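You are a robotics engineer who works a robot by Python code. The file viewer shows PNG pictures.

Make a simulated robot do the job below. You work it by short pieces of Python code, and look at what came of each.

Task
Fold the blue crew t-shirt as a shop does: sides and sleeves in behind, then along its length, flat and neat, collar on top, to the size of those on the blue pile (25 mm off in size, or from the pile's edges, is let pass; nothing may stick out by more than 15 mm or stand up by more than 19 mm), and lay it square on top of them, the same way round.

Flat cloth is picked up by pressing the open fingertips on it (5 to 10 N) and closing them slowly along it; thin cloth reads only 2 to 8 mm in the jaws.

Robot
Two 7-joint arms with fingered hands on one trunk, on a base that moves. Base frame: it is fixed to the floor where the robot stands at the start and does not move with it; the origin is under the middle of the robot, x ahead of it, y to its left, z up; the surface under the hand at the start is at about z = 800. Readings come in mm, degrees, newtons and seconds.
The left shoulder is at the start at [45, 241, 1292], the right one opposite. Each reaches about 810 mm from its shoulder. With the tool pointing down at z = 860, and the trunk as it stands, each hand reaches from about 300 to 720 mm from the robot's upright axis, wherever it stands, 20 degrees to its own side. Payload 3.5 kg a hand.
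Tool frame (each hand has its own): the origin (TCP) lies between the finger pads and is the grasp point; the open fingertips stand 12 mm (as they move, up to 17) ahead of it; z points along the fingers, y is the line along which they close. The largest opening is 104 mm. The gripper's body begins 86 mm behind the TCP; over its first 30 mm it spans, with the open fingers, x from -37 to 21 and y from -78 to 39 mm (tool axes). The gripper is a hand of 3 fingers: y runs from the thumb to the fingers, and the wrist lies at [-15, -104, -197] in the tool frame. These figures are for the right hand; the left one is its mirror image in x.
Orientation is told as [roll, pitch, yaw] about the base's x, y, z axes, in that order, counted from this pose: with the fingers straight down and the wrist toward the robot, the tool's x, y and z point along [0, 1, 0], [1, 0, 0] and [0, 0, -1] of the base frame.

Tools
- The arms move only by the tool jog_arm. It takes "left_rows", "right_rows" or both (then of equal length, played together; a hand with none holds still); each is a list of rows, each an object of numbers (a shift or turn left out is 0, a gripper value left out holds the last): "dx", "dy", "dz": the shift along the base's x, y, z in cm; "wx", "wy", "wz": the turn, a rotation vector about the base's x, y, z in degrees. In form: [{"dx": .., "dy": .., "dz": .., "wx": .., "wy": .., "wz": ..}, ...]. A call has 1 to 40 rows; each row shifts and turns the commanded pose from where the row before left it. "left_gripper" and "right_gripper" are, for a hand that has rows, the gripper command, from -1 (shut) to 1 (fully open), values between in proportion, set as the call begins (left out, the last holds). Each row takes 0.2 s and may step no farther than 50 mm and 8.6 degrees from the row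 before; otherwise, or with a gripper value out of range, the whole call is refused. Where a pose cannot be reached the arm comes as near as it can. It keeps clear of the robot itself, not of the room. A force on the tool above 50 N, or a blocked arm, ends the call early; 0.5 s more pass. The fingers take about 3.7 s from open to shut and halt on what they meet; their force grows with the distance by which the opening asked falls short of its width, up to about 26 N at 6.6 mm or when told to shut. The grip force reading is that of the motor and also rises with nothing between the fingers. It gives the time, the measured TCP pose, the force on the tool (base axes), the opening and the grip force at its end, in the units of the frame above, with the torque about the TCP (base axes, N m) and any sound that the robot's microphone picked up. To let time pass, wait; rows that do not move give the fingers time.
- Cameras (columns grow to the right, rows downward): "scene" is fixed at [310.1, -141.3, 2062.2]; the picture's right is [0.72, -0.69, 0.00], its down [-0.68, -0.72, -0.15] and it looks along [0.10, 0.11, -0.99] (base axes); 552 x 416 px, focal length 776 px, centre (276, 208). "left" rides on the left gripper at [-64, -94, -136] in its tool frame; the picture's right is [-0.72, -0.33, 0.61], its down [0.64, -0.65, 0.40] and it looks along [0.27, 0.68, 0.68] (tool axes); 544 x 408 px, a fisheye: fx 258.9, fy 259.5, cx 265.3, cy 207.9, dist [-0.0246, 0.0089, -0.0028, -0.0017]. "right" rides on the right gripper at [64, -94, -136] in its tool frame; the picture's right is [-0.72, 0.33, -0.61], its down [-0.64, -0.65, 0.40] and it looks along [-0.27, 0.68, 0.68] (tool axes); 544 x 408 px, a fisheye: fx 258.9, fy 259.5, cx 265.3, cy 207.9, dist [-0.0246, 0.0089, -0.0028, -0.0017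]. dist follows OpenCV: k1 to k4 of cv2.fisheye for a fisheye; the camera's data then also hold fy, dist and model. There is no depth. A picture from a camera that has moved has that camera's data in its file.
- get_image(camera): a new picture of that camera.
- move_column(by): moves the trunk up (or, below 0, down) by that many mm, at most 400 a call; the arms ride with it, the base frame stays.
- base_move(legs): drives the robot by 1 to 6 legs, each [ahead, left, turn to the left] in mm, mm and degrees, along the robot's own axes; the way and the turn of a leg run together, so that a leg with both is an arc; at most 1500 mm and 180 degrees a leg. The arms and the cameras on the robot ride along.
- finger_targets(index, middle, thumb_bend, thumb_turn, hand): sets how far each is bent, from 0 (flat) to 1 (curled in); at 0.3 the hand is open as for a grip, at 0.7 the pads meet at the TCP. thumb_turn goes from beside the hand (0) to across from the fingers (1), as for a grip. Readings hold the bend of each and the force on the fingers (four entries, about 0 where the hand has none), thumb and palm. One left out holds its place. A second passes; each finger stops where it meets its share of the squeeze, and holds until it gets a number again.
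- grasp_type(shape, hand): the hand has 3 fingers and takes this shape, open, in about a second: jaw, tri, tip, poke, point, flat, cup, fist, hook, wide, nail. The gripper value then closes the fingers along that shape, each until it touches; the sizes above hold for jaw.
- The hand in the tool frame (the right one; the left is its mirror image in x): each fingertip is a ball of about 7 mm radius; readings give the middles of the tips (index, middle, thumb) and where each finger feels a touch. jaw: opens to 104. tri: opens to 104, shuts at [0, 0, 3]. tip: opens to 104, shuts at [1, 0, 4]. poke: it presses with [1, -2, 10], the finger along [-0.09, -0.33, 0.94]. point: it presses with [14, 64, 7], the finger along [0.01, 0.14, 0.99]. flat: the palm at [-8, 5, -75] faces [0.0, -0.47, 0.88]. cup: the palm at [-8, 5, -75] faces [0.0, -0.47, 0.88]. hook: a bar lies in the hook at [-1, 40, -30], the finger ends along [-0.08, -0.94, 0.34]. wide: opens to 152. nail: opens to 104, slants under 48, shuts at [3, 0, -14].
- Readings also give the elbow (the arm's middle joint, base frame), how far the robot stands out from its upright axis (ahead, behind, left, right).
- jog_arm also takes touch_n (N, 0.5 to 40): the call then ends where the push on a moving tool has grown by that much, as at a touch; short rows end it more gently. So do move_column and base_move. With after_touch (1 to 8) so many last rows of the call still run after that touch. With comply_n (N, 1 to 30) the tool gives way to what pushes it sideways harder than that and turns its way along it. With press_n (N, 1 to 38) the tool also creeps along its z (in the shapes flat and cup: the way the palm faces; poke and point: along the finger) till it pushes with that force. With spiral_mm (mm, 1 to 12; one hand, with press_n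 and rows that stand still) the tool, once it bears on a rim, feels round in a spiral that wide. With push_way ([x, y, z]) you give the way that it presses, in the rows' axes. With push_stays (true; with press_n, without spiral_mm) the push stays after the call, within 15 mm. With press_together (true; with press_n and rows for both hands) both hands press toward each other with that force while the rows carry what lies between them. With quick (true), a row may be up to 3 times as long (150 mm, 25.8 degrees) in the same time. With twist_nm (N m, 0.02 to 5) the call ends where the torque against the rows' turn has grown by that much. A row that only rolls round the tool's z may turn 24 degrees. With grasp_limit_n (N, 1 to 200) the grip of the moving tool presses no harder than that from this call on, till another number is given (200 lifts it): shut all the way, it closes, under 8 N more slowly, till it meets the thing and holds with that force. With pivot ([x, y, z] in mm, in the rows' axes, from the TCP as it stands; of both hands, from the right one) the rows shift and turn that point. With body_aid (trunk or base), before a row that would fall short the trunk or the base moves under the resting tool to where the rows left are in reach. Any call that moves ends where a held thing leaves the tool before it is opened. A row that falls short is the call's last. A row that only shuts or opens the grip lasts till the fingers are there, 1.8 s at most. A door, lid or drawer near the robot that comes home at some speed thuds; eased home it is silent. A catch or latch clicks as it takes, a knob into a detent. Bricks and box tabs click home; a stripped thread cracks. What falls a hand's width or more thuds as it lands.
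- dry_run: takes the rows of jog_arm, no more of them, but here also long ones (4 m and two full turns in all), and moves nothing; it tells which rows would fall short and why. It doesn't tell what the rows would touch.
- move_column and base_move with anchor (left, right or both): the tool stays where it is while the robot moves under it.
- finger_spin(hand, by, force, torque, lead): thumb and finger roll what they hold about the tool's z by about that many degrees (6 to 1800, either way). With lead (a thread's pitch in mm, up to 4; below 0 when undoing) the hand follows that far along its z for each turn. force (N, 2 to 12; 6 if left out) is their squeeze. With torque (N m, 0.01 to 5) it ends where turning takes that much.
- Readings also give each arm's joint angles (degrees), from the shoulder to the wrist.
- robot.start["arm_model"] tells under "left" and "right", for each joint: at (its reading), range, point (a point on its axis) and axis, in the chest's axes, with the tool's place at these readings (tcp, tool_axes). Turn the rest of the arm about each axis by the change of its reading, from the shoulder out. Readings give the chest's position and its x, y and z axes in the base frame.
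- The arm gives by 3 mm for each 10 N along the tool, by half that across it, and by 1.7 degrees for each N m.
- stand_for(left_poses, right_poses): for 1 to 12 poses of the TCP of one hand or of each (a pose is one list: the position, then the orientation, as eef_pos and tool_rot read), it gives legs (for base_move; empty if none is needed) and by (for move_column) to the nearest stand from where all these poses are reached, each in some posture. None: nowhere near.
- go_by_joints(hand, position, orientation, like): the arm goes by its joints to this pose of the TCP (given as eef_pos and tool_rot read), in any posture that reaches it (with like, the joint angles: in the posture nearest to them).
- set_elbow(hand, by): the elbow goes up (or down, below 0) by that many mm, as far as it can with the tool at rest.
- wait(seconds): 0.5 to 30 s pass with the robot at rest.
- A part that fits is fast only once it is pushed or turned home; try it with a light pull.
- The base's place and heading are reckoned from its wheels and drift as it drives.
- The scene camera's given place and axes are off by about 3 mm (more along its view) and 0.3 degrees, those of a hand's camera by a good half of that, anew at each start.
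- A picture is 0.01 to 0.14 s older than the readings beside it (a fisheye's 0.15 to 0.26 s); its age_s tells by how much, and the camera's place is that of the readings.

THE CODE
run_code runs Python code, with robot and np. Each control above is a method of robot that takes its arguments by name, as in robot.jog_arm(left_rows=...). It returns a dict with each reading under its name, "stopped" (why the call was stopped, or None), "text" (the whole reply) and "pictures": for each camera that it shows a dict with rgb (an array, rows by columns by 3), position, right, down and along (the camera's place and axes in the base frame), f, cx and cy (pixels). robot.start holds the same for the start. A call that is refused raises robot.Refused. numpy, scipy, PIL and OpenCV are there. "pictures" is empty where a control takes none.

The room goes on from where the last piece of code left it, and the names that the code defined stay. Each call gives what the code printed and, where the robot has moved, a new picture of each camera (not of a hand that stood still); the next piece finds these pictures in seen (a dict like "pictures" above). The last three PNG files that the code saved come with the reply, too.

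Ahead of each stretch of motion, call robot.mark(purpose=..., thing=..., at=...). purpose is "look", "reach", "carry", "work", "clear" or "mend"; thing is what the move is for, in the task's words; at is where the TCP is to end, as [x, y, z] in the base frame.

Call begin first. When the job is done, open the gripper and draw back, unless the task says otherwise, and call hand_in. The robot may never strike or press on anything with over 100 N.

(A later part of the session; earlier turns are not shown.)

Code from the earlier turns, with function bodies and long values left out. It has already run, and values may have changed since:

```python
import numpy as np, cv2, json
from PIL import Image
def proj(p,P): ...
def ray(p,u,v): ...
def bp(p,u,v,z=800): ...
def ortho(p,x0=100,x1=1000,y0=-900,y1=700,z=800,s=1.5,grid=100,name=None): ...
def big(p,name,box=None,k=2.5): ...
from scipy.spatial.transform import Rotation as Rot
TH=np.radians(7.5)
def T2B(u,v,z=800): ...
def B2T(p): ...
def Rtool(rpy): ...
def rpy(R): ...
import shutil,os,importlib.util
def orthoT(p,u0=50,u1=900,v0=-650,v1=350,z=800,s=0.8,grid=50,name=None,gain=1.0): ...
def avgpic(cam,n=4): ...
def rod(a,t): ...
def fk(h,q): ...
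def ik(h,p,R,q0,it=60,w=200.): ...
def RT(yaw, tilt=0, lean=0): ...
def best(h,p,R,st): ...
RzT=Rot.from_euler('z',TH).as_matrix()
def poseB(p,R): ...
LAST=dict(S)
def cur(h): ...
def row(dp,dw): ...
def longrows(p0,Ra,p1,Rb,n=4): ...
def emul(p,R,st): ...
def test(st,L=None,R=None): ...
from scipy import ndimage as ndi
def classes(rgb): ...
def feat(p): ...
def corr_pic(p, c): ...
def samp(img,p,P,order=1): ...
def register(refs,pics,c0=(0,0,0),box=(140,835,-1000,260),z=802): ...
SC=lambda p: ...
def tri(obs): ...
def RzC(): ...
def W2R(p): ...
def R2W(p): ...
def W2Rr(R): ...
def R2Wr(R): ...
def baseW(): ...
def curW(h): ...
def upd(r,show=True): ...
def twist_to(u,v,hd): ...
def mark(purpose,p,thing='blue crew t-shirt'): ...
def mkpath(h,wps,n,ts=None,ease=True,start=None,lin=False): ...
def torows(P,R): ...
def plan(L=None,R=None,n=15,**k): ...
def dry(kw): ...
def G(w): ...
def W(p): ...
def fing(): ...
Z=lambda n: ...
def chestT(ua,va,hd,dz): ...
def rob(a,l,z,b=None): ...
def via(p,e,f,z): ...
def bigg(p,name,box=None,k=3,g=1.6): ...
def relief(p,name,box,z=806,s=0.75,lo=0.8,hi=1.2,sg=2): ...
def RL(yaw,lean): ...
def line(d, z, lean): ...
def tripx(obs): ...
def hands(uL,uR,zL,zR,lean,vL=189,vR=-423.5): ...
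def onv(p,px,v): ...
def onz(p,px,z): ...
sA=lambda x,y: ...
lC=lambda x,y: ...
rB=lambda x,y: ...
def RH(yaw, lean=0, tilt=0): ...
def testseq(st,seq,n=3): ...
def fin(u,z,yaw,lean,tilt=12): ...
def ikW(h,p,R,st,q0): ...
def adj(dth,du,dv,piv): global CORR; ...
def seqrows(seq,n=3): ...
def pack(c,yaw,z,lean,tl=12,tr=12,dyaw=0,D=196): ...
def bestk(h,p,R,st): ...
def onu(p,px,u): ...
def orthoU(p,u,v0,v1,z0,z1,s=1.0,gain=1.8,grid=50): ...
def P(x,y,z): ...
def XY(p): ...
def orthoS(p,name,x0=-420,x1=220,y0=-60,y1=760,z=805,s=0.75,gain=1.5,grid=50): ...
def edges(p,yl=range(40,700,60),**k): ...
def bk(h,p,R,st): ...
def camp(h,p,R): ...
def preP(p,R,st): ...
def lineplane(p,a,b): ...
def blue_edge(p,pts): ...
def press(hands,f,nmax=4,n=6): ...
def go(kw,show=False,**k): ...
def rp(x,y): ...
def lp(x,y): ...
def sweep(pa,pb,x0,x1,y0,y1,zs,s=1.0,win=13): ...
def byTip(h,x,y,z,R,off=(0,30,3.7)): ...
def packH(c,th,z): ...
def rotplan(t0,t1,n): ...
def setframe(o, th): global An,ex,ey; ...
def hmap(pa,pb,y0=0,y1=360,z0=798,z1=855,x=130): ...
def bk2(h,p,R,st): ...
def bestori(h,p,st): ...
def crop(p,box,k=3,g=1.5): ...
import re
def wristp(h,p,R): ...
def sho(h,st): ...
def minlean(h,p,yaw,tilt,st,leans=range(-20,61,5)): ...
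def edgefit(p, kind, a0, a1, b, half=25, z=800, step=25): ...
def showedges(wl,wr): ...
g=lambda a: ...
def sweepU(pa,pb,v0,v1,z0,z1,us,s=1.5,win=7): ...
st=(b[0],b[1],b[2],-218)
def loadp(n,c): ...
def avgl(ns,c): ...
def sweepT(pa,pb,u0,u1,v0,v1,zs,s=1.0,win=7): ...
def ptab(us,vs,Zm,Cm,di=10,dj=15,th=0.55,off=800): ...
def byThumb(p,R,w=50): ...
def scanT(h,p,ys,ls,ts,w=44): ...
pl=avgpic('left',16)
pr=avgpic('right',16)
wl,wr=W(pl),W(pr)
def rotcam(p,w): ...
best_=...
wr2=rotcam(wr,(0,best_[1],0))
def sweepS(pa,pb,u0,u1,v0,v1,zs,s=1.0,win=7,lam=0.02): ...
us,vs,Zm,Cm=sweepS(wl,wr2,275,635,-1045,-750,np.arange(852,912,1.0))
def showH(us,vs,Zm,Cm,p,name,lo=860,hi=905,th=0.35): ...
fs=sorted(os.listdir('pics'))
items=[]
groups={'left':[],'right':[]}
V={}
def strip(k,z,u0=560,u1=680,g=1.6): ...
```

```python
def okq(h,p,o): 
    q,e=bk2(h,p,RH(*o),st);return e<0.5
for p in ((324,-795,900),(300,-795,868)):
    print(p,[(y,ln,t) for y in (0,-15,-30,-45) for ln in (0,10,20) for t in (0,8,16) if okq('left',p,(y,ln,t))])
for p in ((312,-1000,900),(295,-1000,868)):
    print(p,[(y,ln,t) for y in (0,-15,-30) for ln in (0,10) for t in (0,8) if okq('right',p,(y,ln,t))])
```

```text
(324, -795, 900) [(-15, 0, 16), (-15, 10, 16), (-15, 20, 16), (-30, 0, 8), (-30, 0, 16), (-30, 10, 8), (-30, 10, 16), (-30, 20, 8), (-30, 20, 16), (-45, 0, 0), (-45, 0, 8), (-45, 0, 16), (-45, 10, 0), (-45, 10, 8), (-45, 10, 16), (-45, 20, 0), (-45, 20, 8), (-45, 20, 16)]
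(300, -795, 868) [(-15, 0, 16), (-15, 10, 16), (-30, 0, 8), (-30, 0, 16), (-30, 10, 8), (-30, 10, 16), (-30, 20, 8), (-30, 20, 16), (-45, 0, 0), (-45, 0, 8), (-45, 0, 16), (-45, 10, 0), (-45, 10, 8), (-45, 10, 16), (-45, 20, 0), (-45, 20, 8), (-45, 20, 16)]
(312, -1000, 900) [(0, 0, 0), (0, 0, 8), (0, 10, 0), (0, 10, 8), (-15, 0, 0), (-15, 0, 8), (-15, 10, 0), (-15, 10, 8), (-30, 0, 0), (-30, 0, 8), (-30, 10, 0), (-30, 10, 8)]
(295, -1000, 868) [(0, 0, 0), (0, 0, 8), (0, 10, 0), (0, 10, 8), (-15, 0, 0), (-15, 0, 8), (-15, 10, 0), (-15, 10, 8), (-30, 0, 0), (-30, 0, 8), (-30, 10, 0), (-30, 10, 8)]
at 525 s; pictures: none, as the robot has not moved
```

```python
RLd=RH(-43,0,2);RRd=RH(-25,0,4)
L=[((335,-790,975),RH(-35,0,6)),((324,-795,918),RLd)];R=[((325,-998,975),RH(-20,0,7)),((313,-998,918),RRd)]
for i in (0,1): print(np.linalg.norm(camp('left',*L[i])-camp('right',*R[i])).round(),wristp('right',*R[i]).round())
kw=plan(L=L,R=R,n=12)
if dry(kw):
    mark('reach',(318,-896,918))
    r=go(kw,True,left_gripper=-1,right_gripper=-1);fing()
    pl=avgpic('left',8);pr=avgpic('right',8);wl,wr=W(pl),W(pr);V['l9'],V['r9']=wl,wr
    bigg(pl,'l.png',None,2,1.8);bigg(pr,'r.png',None,2,1.8)
    a=orthoU(wl,290,-1070,-720,790,930,0.3,2.2,10);b=orthoU(wr,290,-1070,-720,790,930,0.3,2.2,10)
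    Image.fromarray(np.vstack([a,b])).save('a.png')
    print(B2T(np.array(wl['position'])),B2T(np.array(wr['position'])))
```

```text
120.0 [ 230. -954. 1172.]
126.0 [ 218. -955. 1116.]
left_rows max step 17.7 4.1
right_rows max step 18.1 2.4
every row is in reach
t 527.6 stopped None baseW [ -28.9 -346.5  -33. ] chest [  51. -398. 1074.] pitch 14.9
  left [ 323.7 -794.3  916.9] rot [ -1.8   0.  -42.7] F [ 0.3 -0.1  0.6] w 0.0 gf 2.8 elb [ 371. -451. 1117.] q [115 -16 -93  71  65 -79  81]
  right [ 313.7 -998.7  917.9] rot [ -4.3   0.1 -25. ] F [-0.2 -0.4  0.4] w 0.0 gf 3.2 elb [ -21. -898.  985.] q [ 75  49 -34  90  54 -86  13]
  left tips [[-5.4, 3.1, 4.1], [10.8, 2.5, 3.6], [1.0, -6.2, 2.0]] ff [0.0, 0.0, 0.0, 0.0, 0.0, 0.0] {'left_touch': [None, None, [-4.1, -42.6, 12.0]]}
  right tips [[5.8, 3.3, 4.1], [-11.4, 1.6, 3.4], [-1.0, -5.4, 2.1]] ff [0.1, 0.0, 0.0, 0.1, 0.0, 0.0] {}
[ 214.91504879 -775.03910829 1054.1       ] [ 259.29165511 -892.16129582 1048.6       ]
at 528 s; pictures: scene, right, left, l.png, r.png, a.png
```

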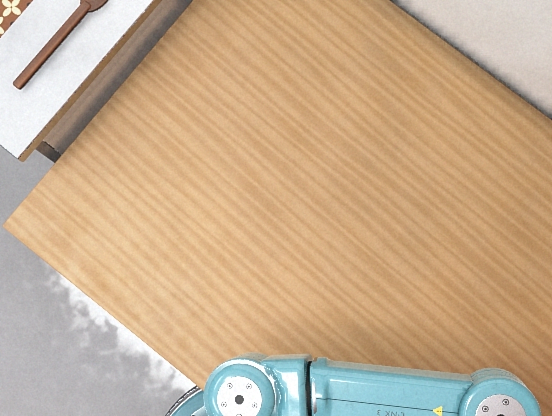

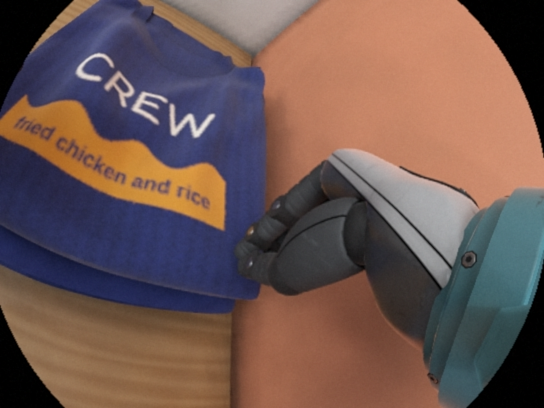

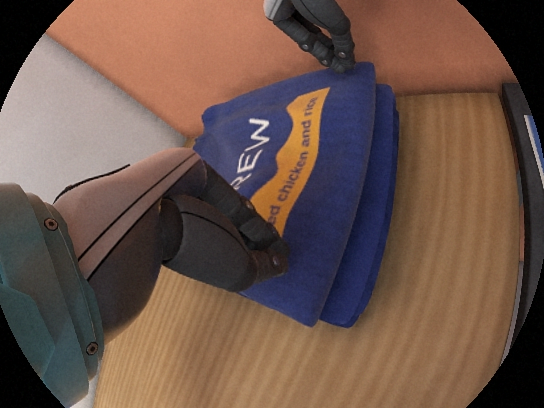

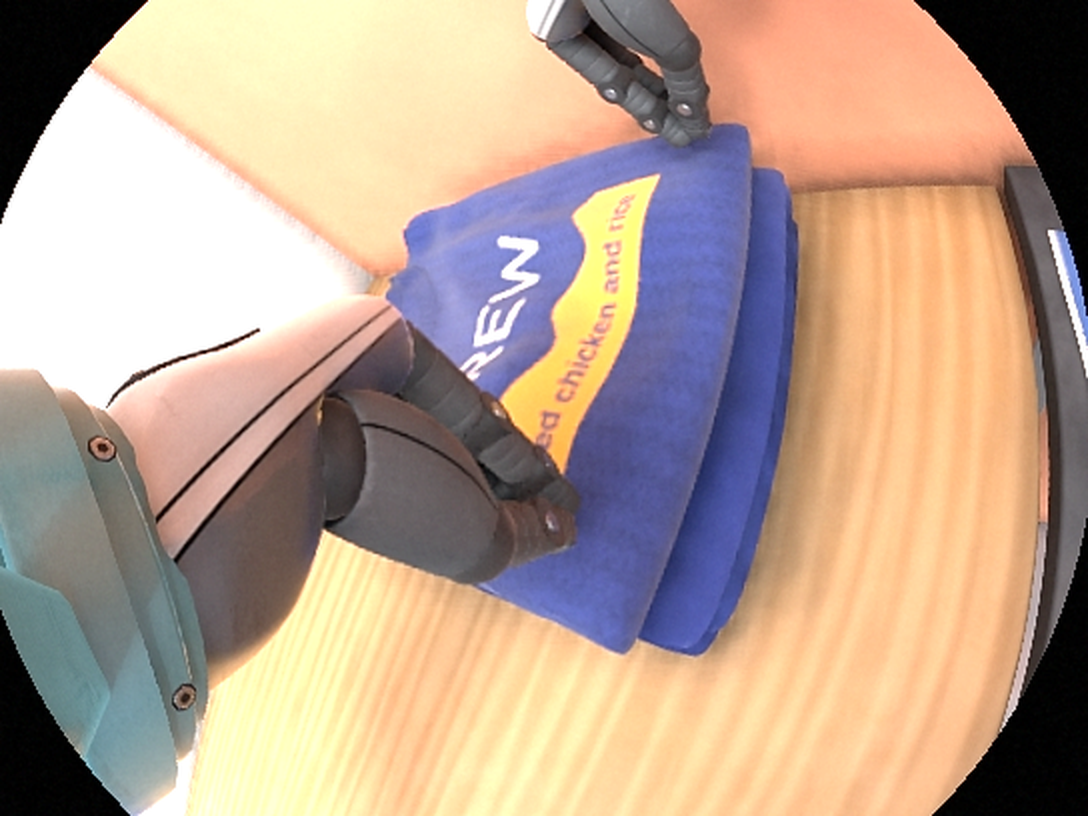

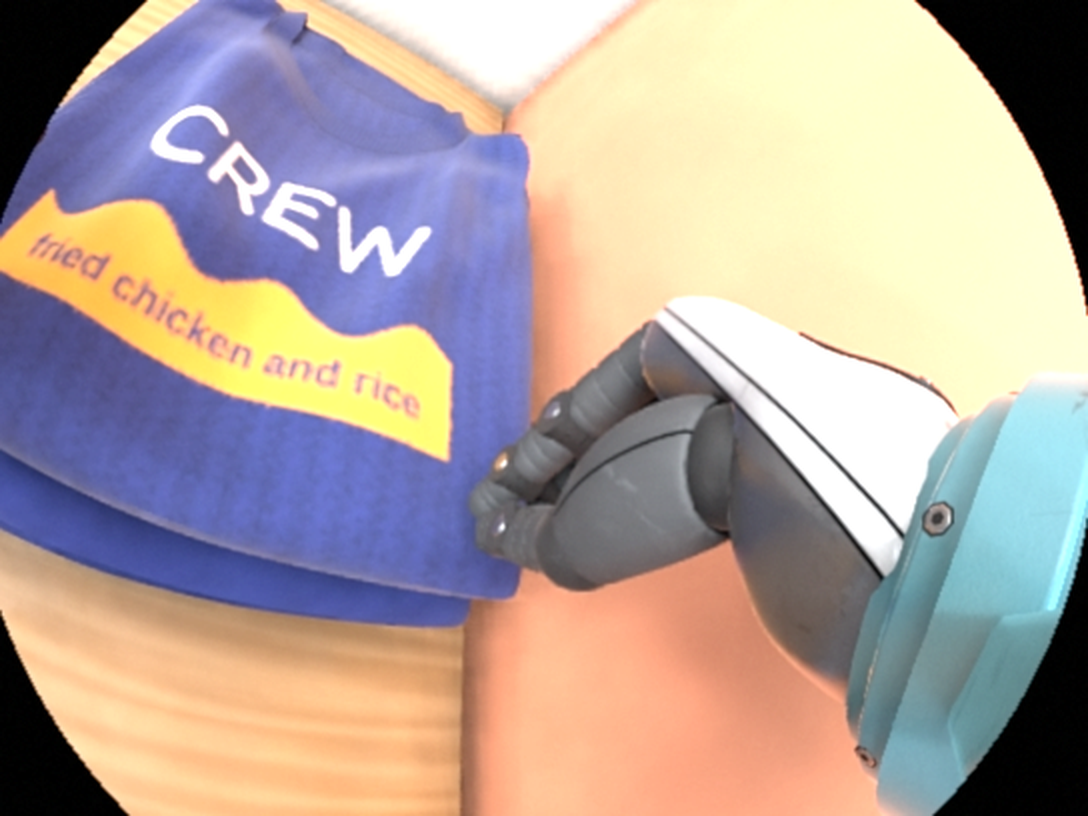

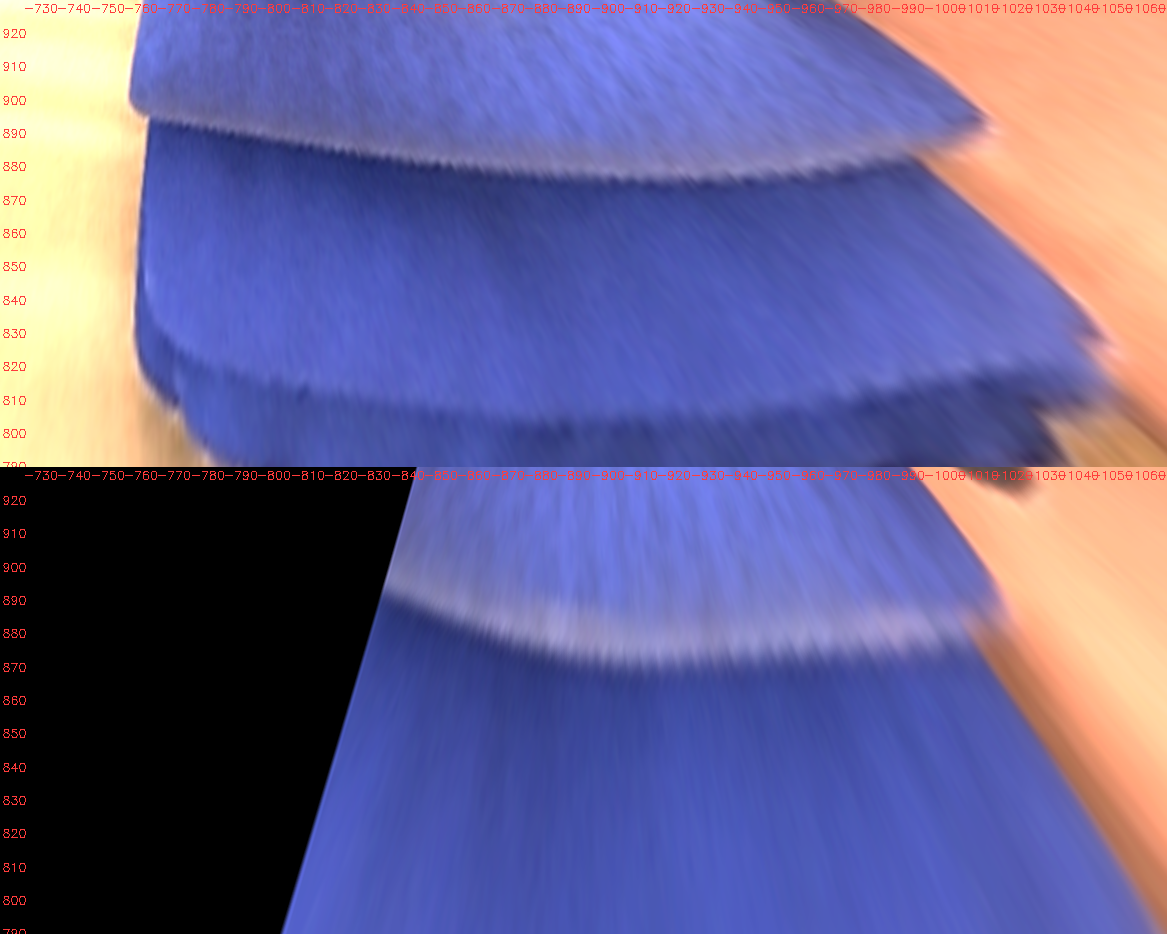

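```python
F0={h:np.array(LAST[h+'_contact_force']) for h in ('left','right')}
mark('work',(318,-896,870))
kw=plan(L=[((324,-795,878),RLd)],R=[((313,-998,878),RRd)],n=7)
if dry(kw):
    r=go(kw,True,touch_n=4);fing()
    pl=avgpic('left',4);pr=avgpic('right',4);bigg(pl,'l.png',None,2,1.6);bigg(pr,'r.png',None,2,1.6)
```

```text
left_rows max step 7.1 0.1
right_rows max step 7.3 0.1
every row is in reach
t 529.9 stopped None baseW [ -28.8 -346.5  -33. ] chest [  50. -397. 1075.] pitch 14.8
  left [ 324.8 -795.2  879.7] rot [ -1.9  -0.1 -43.1] F [ 1.3 -0.6  3.9] w 0.0 gf 25.8 elb [ 375. -452. 1085.] q [108 -16 -93  71  58 -78  82]
  right [ 312.9 -997.6  879.4] rot [ -3.8  -0.2 -24.9] F [0.9 0.4 3.2] w 0.0 gf 26.1 elb [ -34. -893.  968.] q [ 69  50 -34  92  53 -80  14]
  left tips [[-6.2, 0.1, 2.7], [12.6, -1.0, 3.0], [1.7, -1.4, 1.1]] ff [0.1, 0.1, 0.0, 0.1, 0.0, 0.0] {'left_touch': [None, None, [-4.1, -42.6, 12.0]]}
  right tips [[5.8, 0.3, 3.2], [-9.4, 0.3, 3.6], [-1.9, -3.3, 1.4]] ff [0.0, 0.1, 0.1, 0.0, 0.0, 0.0] {}
at 531 s; pictures: scene, right, left, l.png, r.png
```

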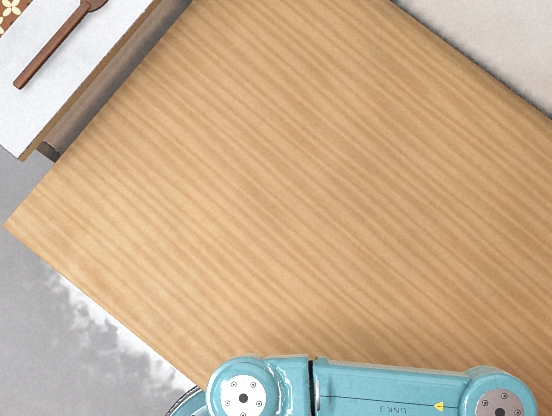

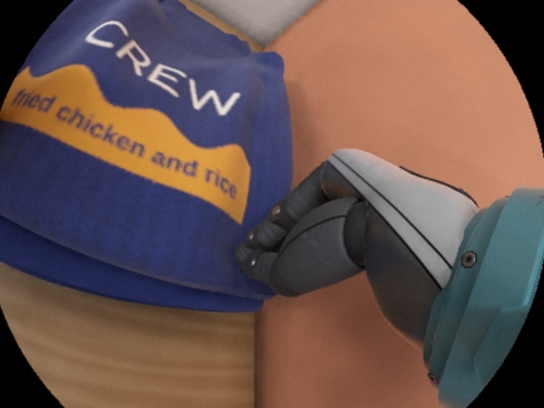

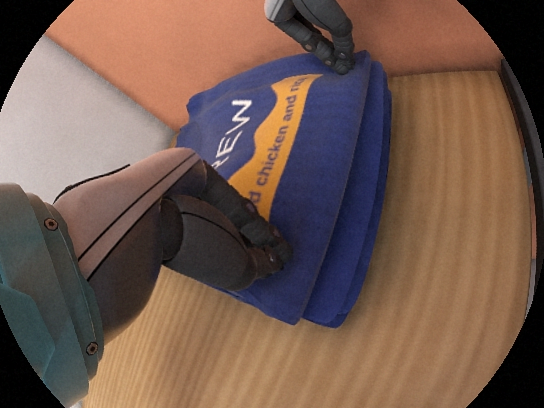

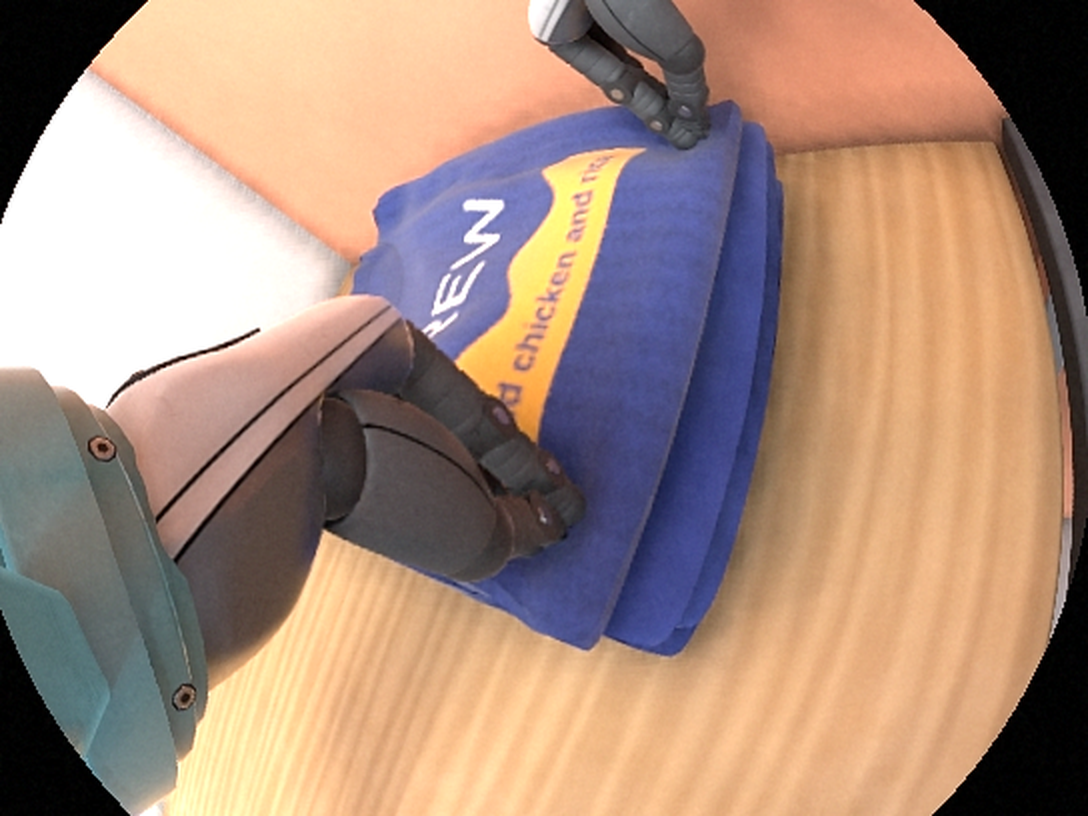

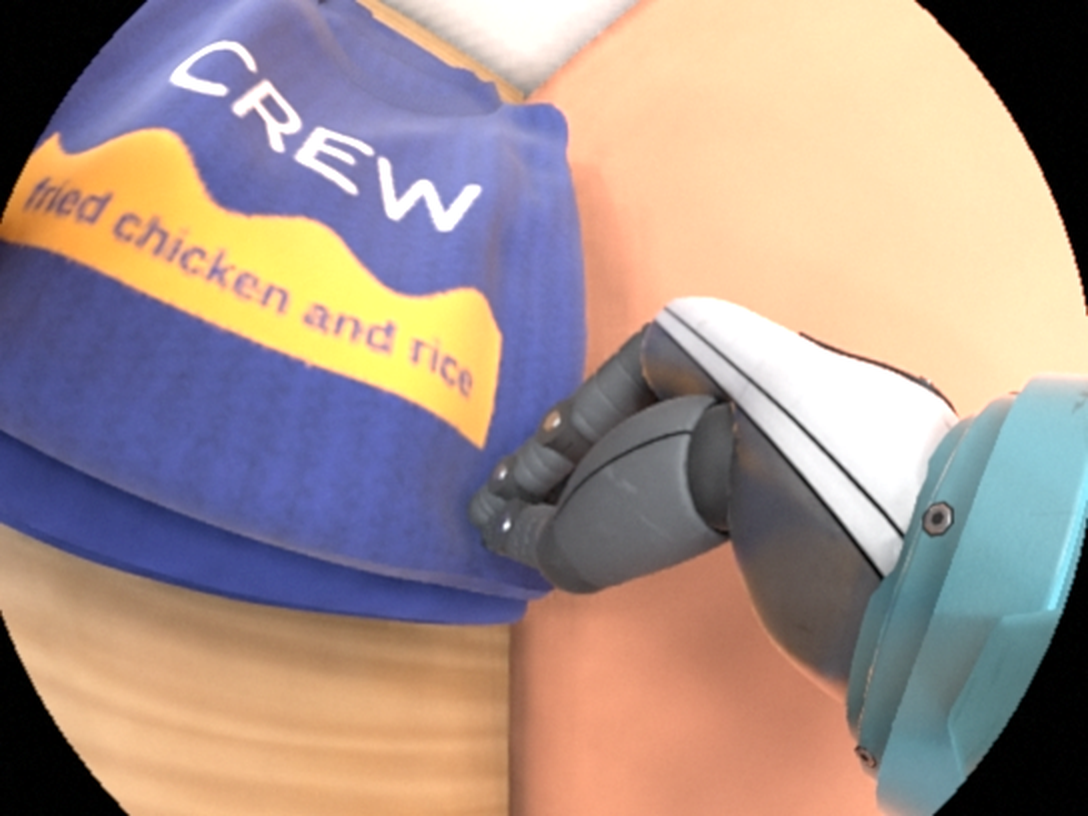

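```python
V['l10'],V['r10']=W(avgpic('left',8)),W(avgpic('right',8))
lp_,rp_=curW('left')[0],curW('right')[0]
kw=plan(L=[(lp_+[-17,-1,0],RLd)],R=[(rp_+[-12,-1,0],RRd)],n=7)
if dry(kw):
    mark('work',(303,-897,879))
    r=go(kw,True)
    V['l11'],V['r11']=W(avgpic('left',8)),W(avgpic('right',8))
    def pair(a,b,z,u0,u1,g=1.6,s=0.45): return np.hstack([orthoT(V[k],u0,u1,-1070,-730,z,s,20,None,g) for k in (a,b)])
    Image.fromarray(np.vstack([pair('l10','l11',853,240,360),pair('r10','r11',853,240,360)])).save('a.png')
    Image.fromarray(np.vstack([pair('r10','r11',885,320,660),pair('r10','r11',860,560,700)])).save('b.png')
    bigg(V['l11'],'l.png',None,2,1.6)
```

```text
left_rows max step 3.1 0.0
right_rows max step 2.2 0.1
every row is in reach
t 532.9 stopped None baseW [ -28.8 -346.5  -33. ] chest [  50. -398. 1075.] pitch 14.8
  left [ 307.4 -796.   879.3] rot [ -2.3  -0.1 -43.1] F [1.9 0.8 2.6] w 0.0 gf 25.7 elb [ 369. -456. 1084.] q [108 -17 -92  72  57 -80  84]
  right [ 300.9 -998.6  878.9] rot [ -3.8  -0.1 -24.9] F [ 0.9 -0.5  1.9] w 0.0 gf 26.5 elb [ -46. -895.  969.] q [ 67  52 -33  94  54 -80  14]
at 533 s; pictures: scene, right, left, a.png, b.png, l.png
```

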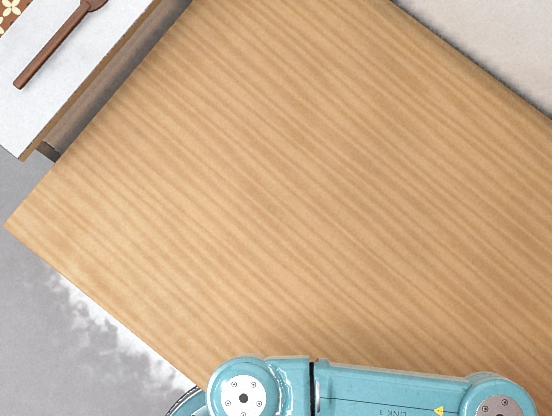

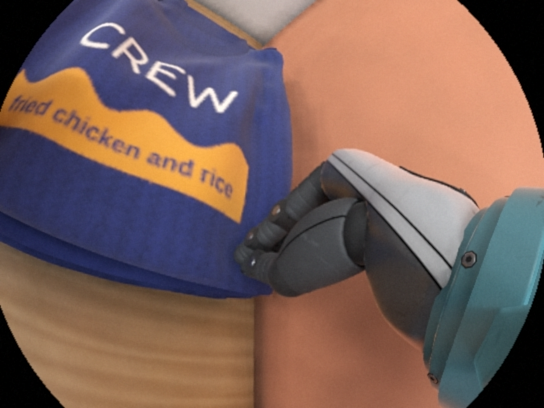

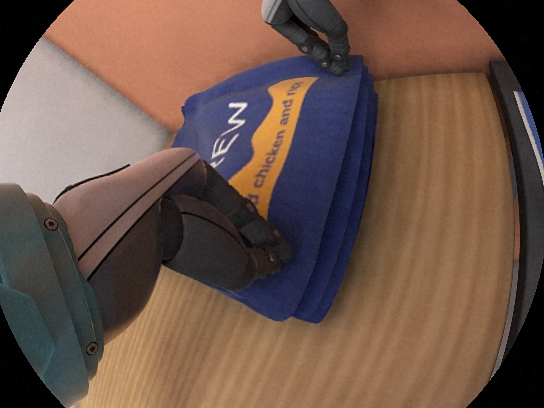

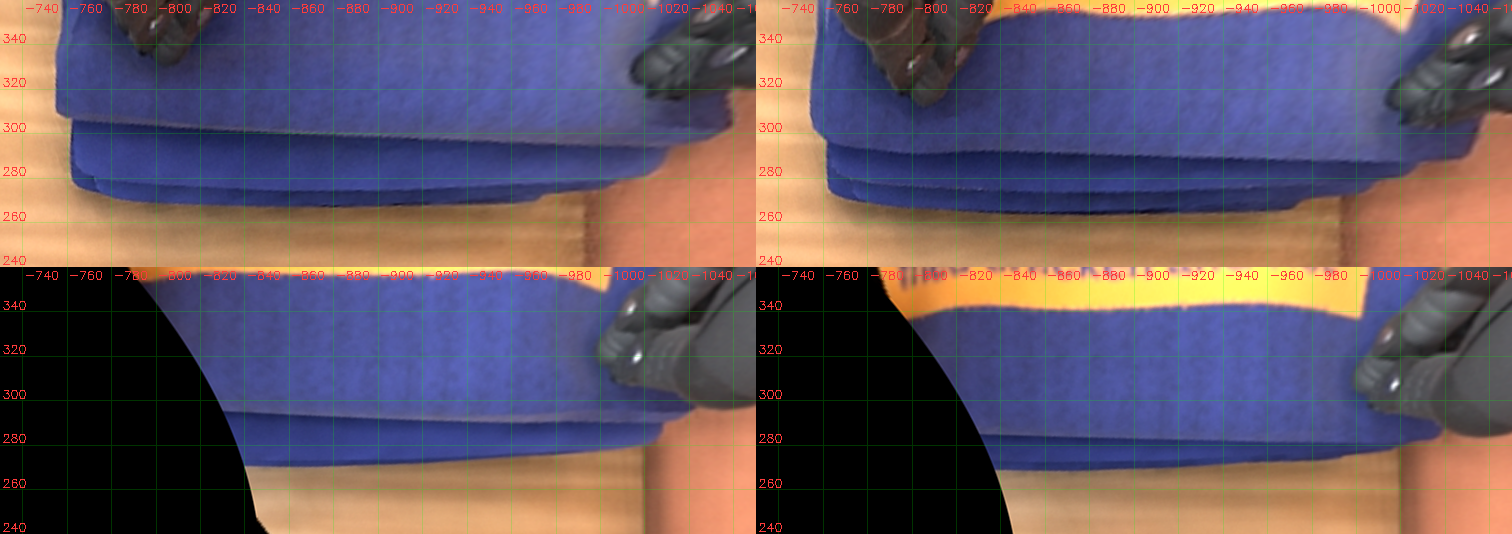

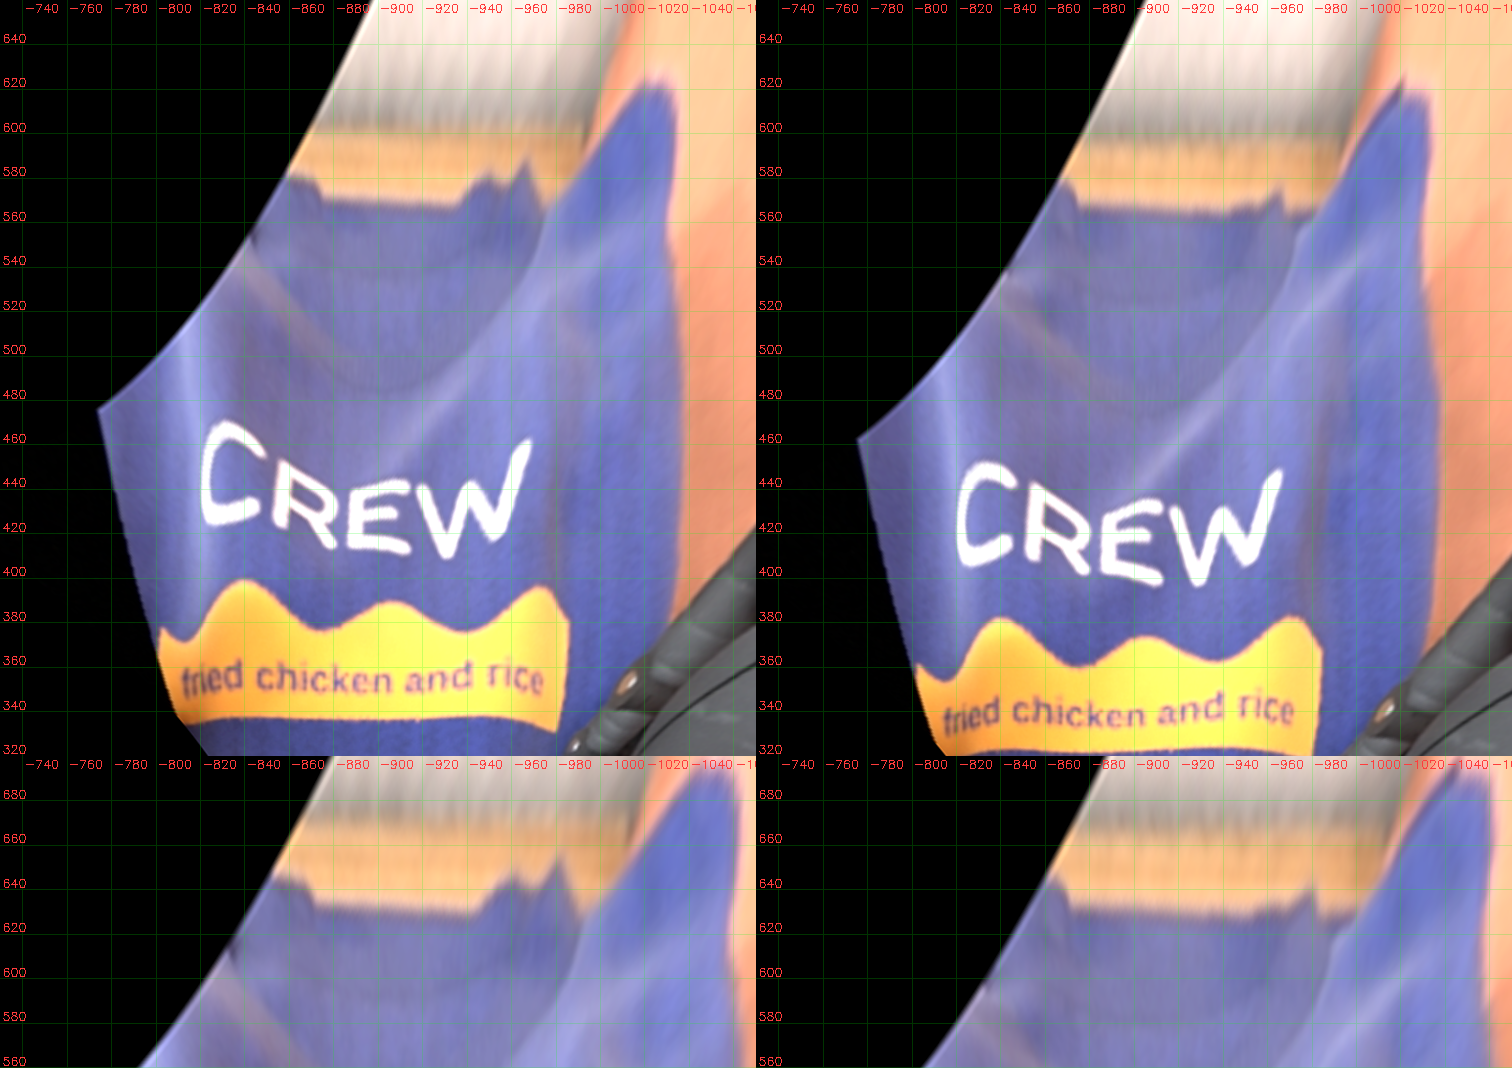

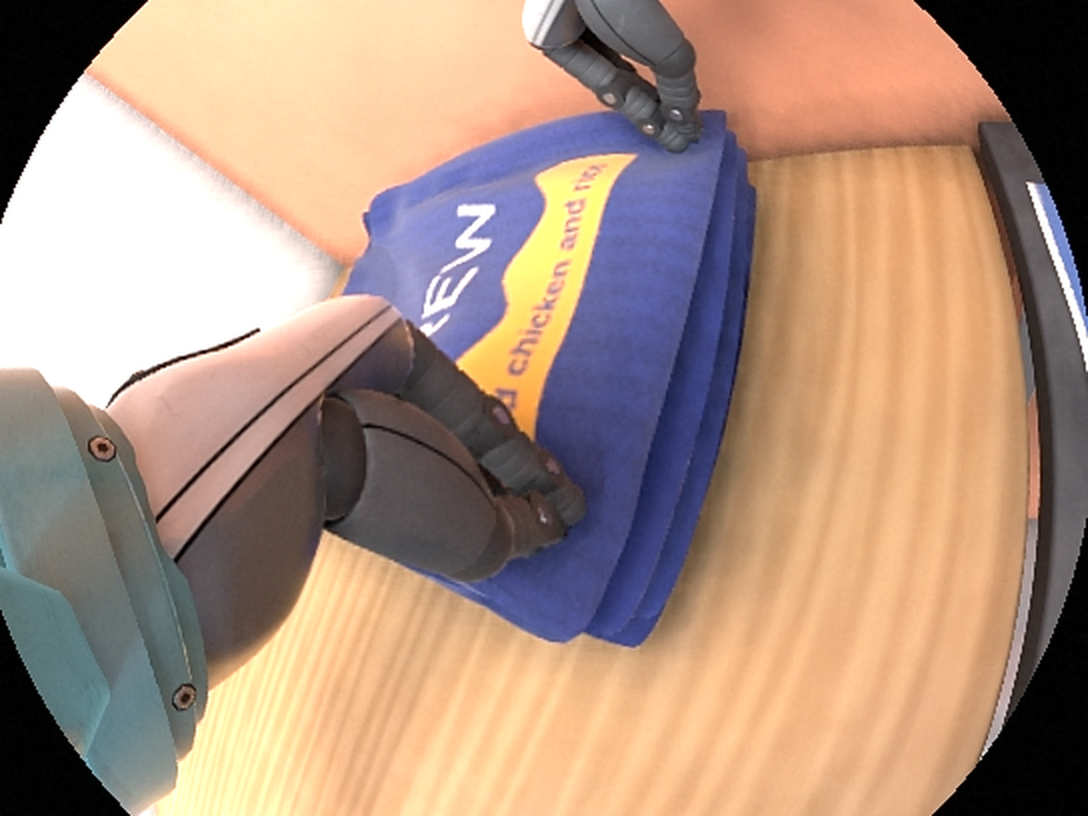

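```python
RLs=RH(-15,8,12);RRs=RH(-17,22,12)
print([(p,round(bk2('left',p,RLs,st)[1],1)) for p in ((515,-797,925),(515,-797,878),(570,-797,878))],[(p,round(bk2('right',p,RRs,st)[1],1)) for p in ((518,-996,925),(518,-996,878),(566,-996,878))])
lp_,rp_=curW('left')[0],curW('right')[0]
L=[(lp_+[4,0,35],RH(-42,0,2)),((410,-795,950),RH(-28,4,8)),((512,-797,925),RLs)]
R=[(rp_+[4,0,35],RH(-25,1,4)),((410,-997,950),RH(-21,11,8)),((514,-996,925),RRs)]
for i in (0,1,2): print(np.linalg.norm(camp('left',*L[i])-camp('right',*R[i])).round(),wristp('right',*R[i]).round())
kw=plan(L=L,R=R,n=15)
if dry(kw):
    mark('reach',(513,-897,925))
    r=go(kw,True)
    V['l12'],V['r12']=W(avgpic('left',8)),W(avgpic('right',8))
    Image.fromarray(np.vstack([pair('l12','r12',880,420,680),pair('l12','r12',860,560,680)])).save('a.png')
    bigg(V['l12'],'l.png',None,2,1.6);bigg(V['r12'],'r.png',None,2,1.6)
```

```text
[((515, -797, 925), np.float64(0.2)), ((515, -797, 878), np.float64(0.1)), ((570, -797, 878), np.float64(0.2))] [((518, -996, 925), np.float64(0.1)), ((518, -996, 878), np.float64(0.2)), ((566, -996, 878), np.float64(0.2))]
124.0 [ 207. -954. 1110.]
104.0 [ 284. -935. 1124.]
92.0 [ 359. -921. 1068.]
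left_rows max step 22.7 2.8
right_rows max step 23.5 2.2
every row is in reach
t 536.4 stopped None baseW [ -28.9 -346.5  -33. ] chest [  50. -398. 1075.] pitch 14.8
  left [ 511.6 -797.4  924.3] rot [-12.  -8. -15.] F [-0.1  0.  -0.2] w 0.0 gf 2.8 elb [ 401. -430. 1091.] q [109  -9 -91  54  50 -75  90]
  right [ 514.8 -996.2  924. ] rot [-12.1 -21.8 -17.1] F [0.5 0.3 0. ] w 0.0 gf 2.9 elb [ 104. -846.  983.] q [ 83  24 -41  62  33 -54   6]
at 536 s; pictures: scene, right, left, a.png, l.png, r.png
```

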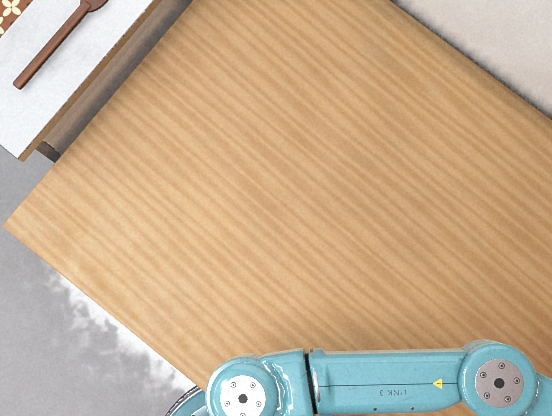

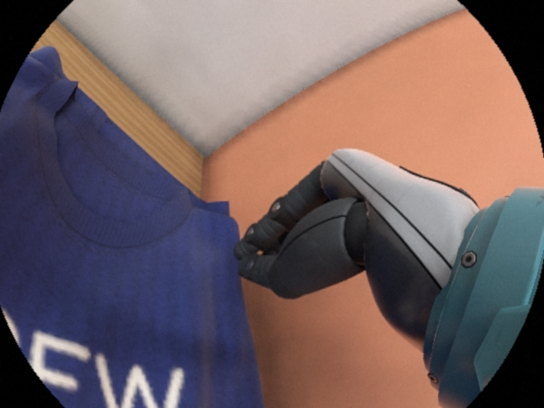

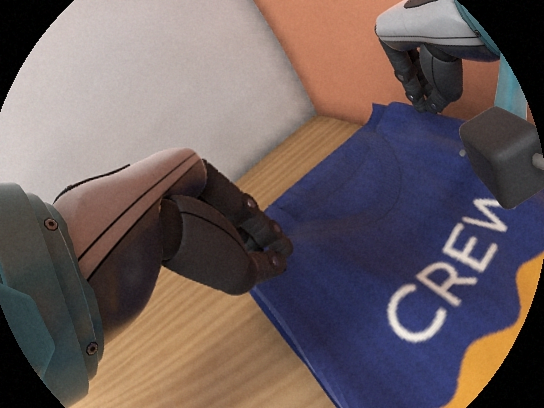

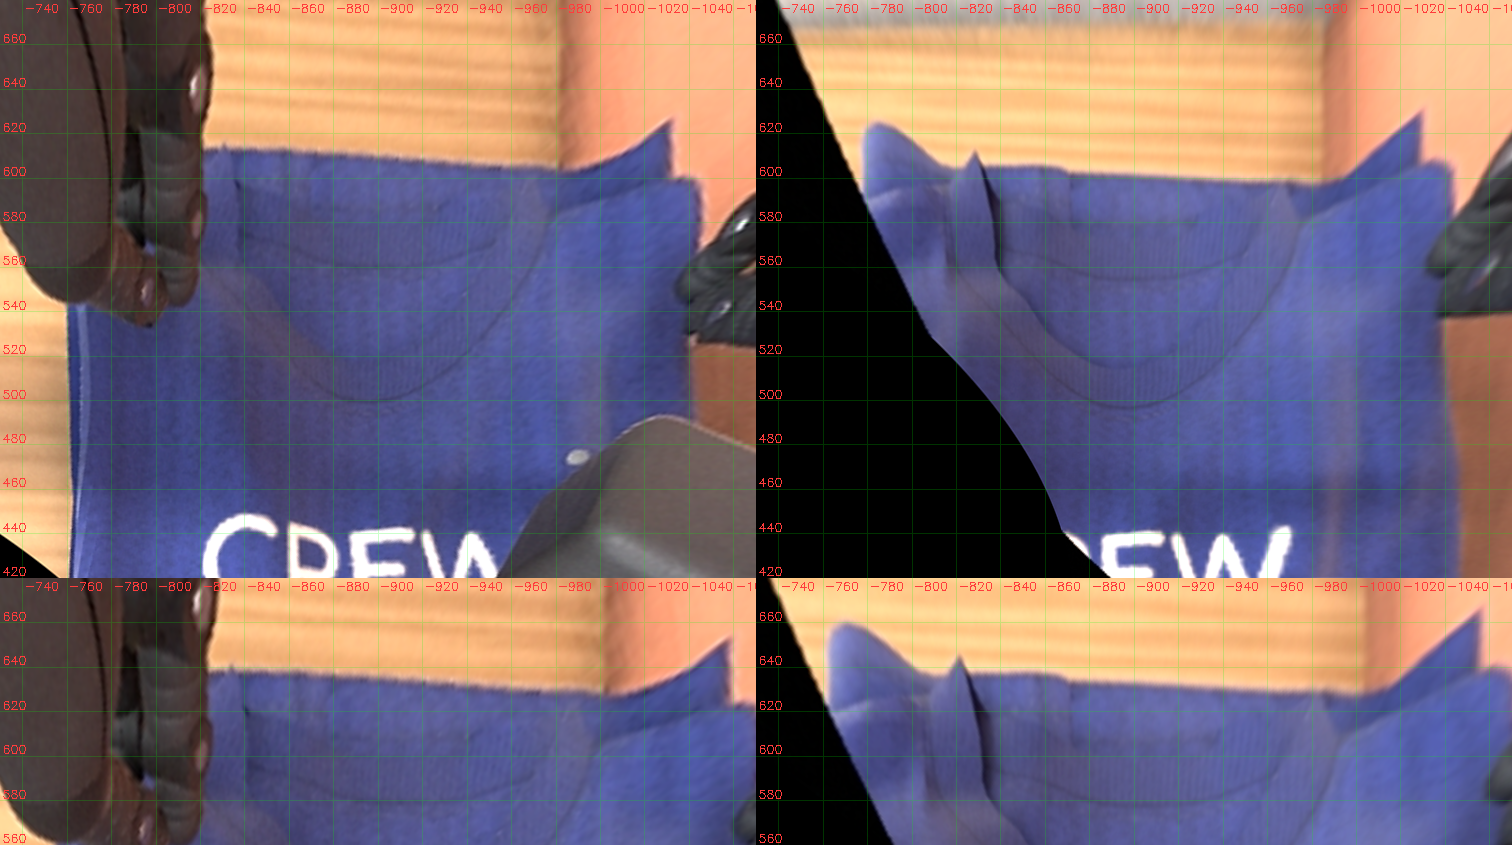

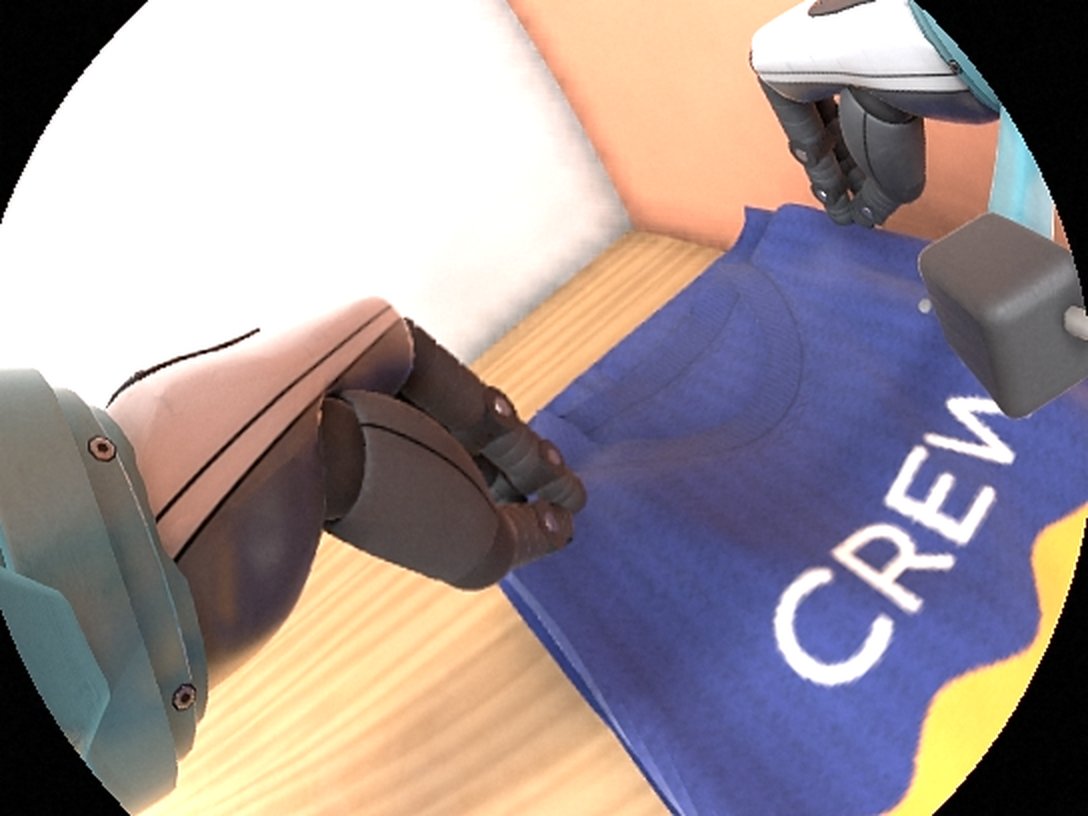

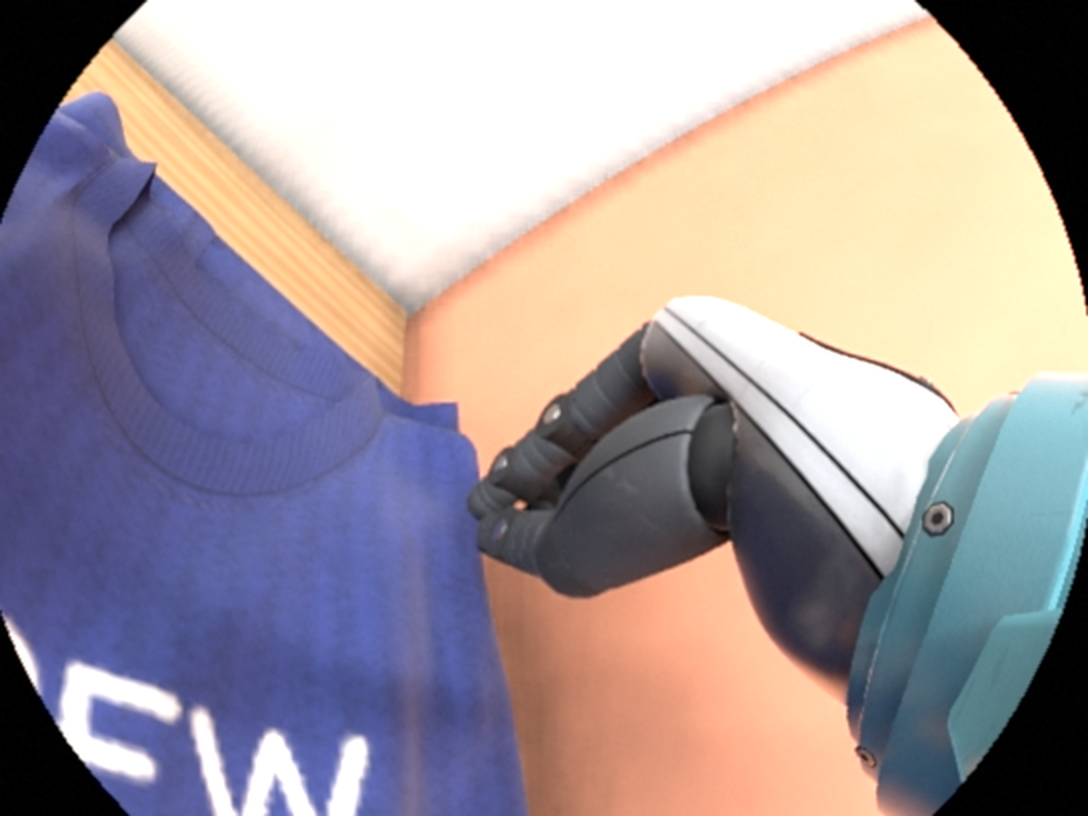

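```python
mark('work',(514,-897,884))
kw=plan(L=[((512,-795,885),RLs)],R=[((515,-996,885),RRs)],n=6)
if dry(kw):
    r=go(kw,True,touch_n=4,left_gripper=-1,right_gripper=-1);fing()
    V['l13'],V['r13']=W(avgpic('left',8)),W(avgpic('right',8))
    bigg(V['l13'],'l.png',None,2,1.6);bigg(V['r13'],'r.png',None,2,1.6)
```

```text
left_rows max step 8.4 0.0
right_rows max step 8.3 0.1
every row is in reach
t 538.7 stopped None baseW [ -28.9 -346.5  -33. ] chest [  50. -398. 1075.] pitch 14.8
  left [ 512.3 -794.8  885.2] rot [-12.   -8.  -15.1] F [0.9 0.6 0.4] w 0.0 gf 25.9 elb [ 405. -428. 1069.] q [105  -8 -93  55  47 -73  93]
  right [ 513.9 -996.6  885.1] rot [-12.1 -21.8 -17.1] F [ 0.8  0.1 -0.1] w 0.0 gf 25.7 elb [  98. -844.  967.] q [ 79  25 -44  62  32 -49   8]
  left tips [[-6.4, -1.6, 3.4], [11.6, 0.5, 3.8], [2.0, 0.3, 0.9]] ff [0.0, 0.1, 0.0, 0.0, 0.1, 0.1] {'left_touch': [None, None, [-4.1, -42.6, 12.0]]}
  right tips [[6.4, -2.5, 2.7], [-6.8, 2.9, 5.1], [-2.0, -1.7, 1.2]] ff [0.0, 0.0, 0.1, 0.0, 0.0, 0.0] {}
at 549 s; pictures: scene, right, left, l.png, r.png
```

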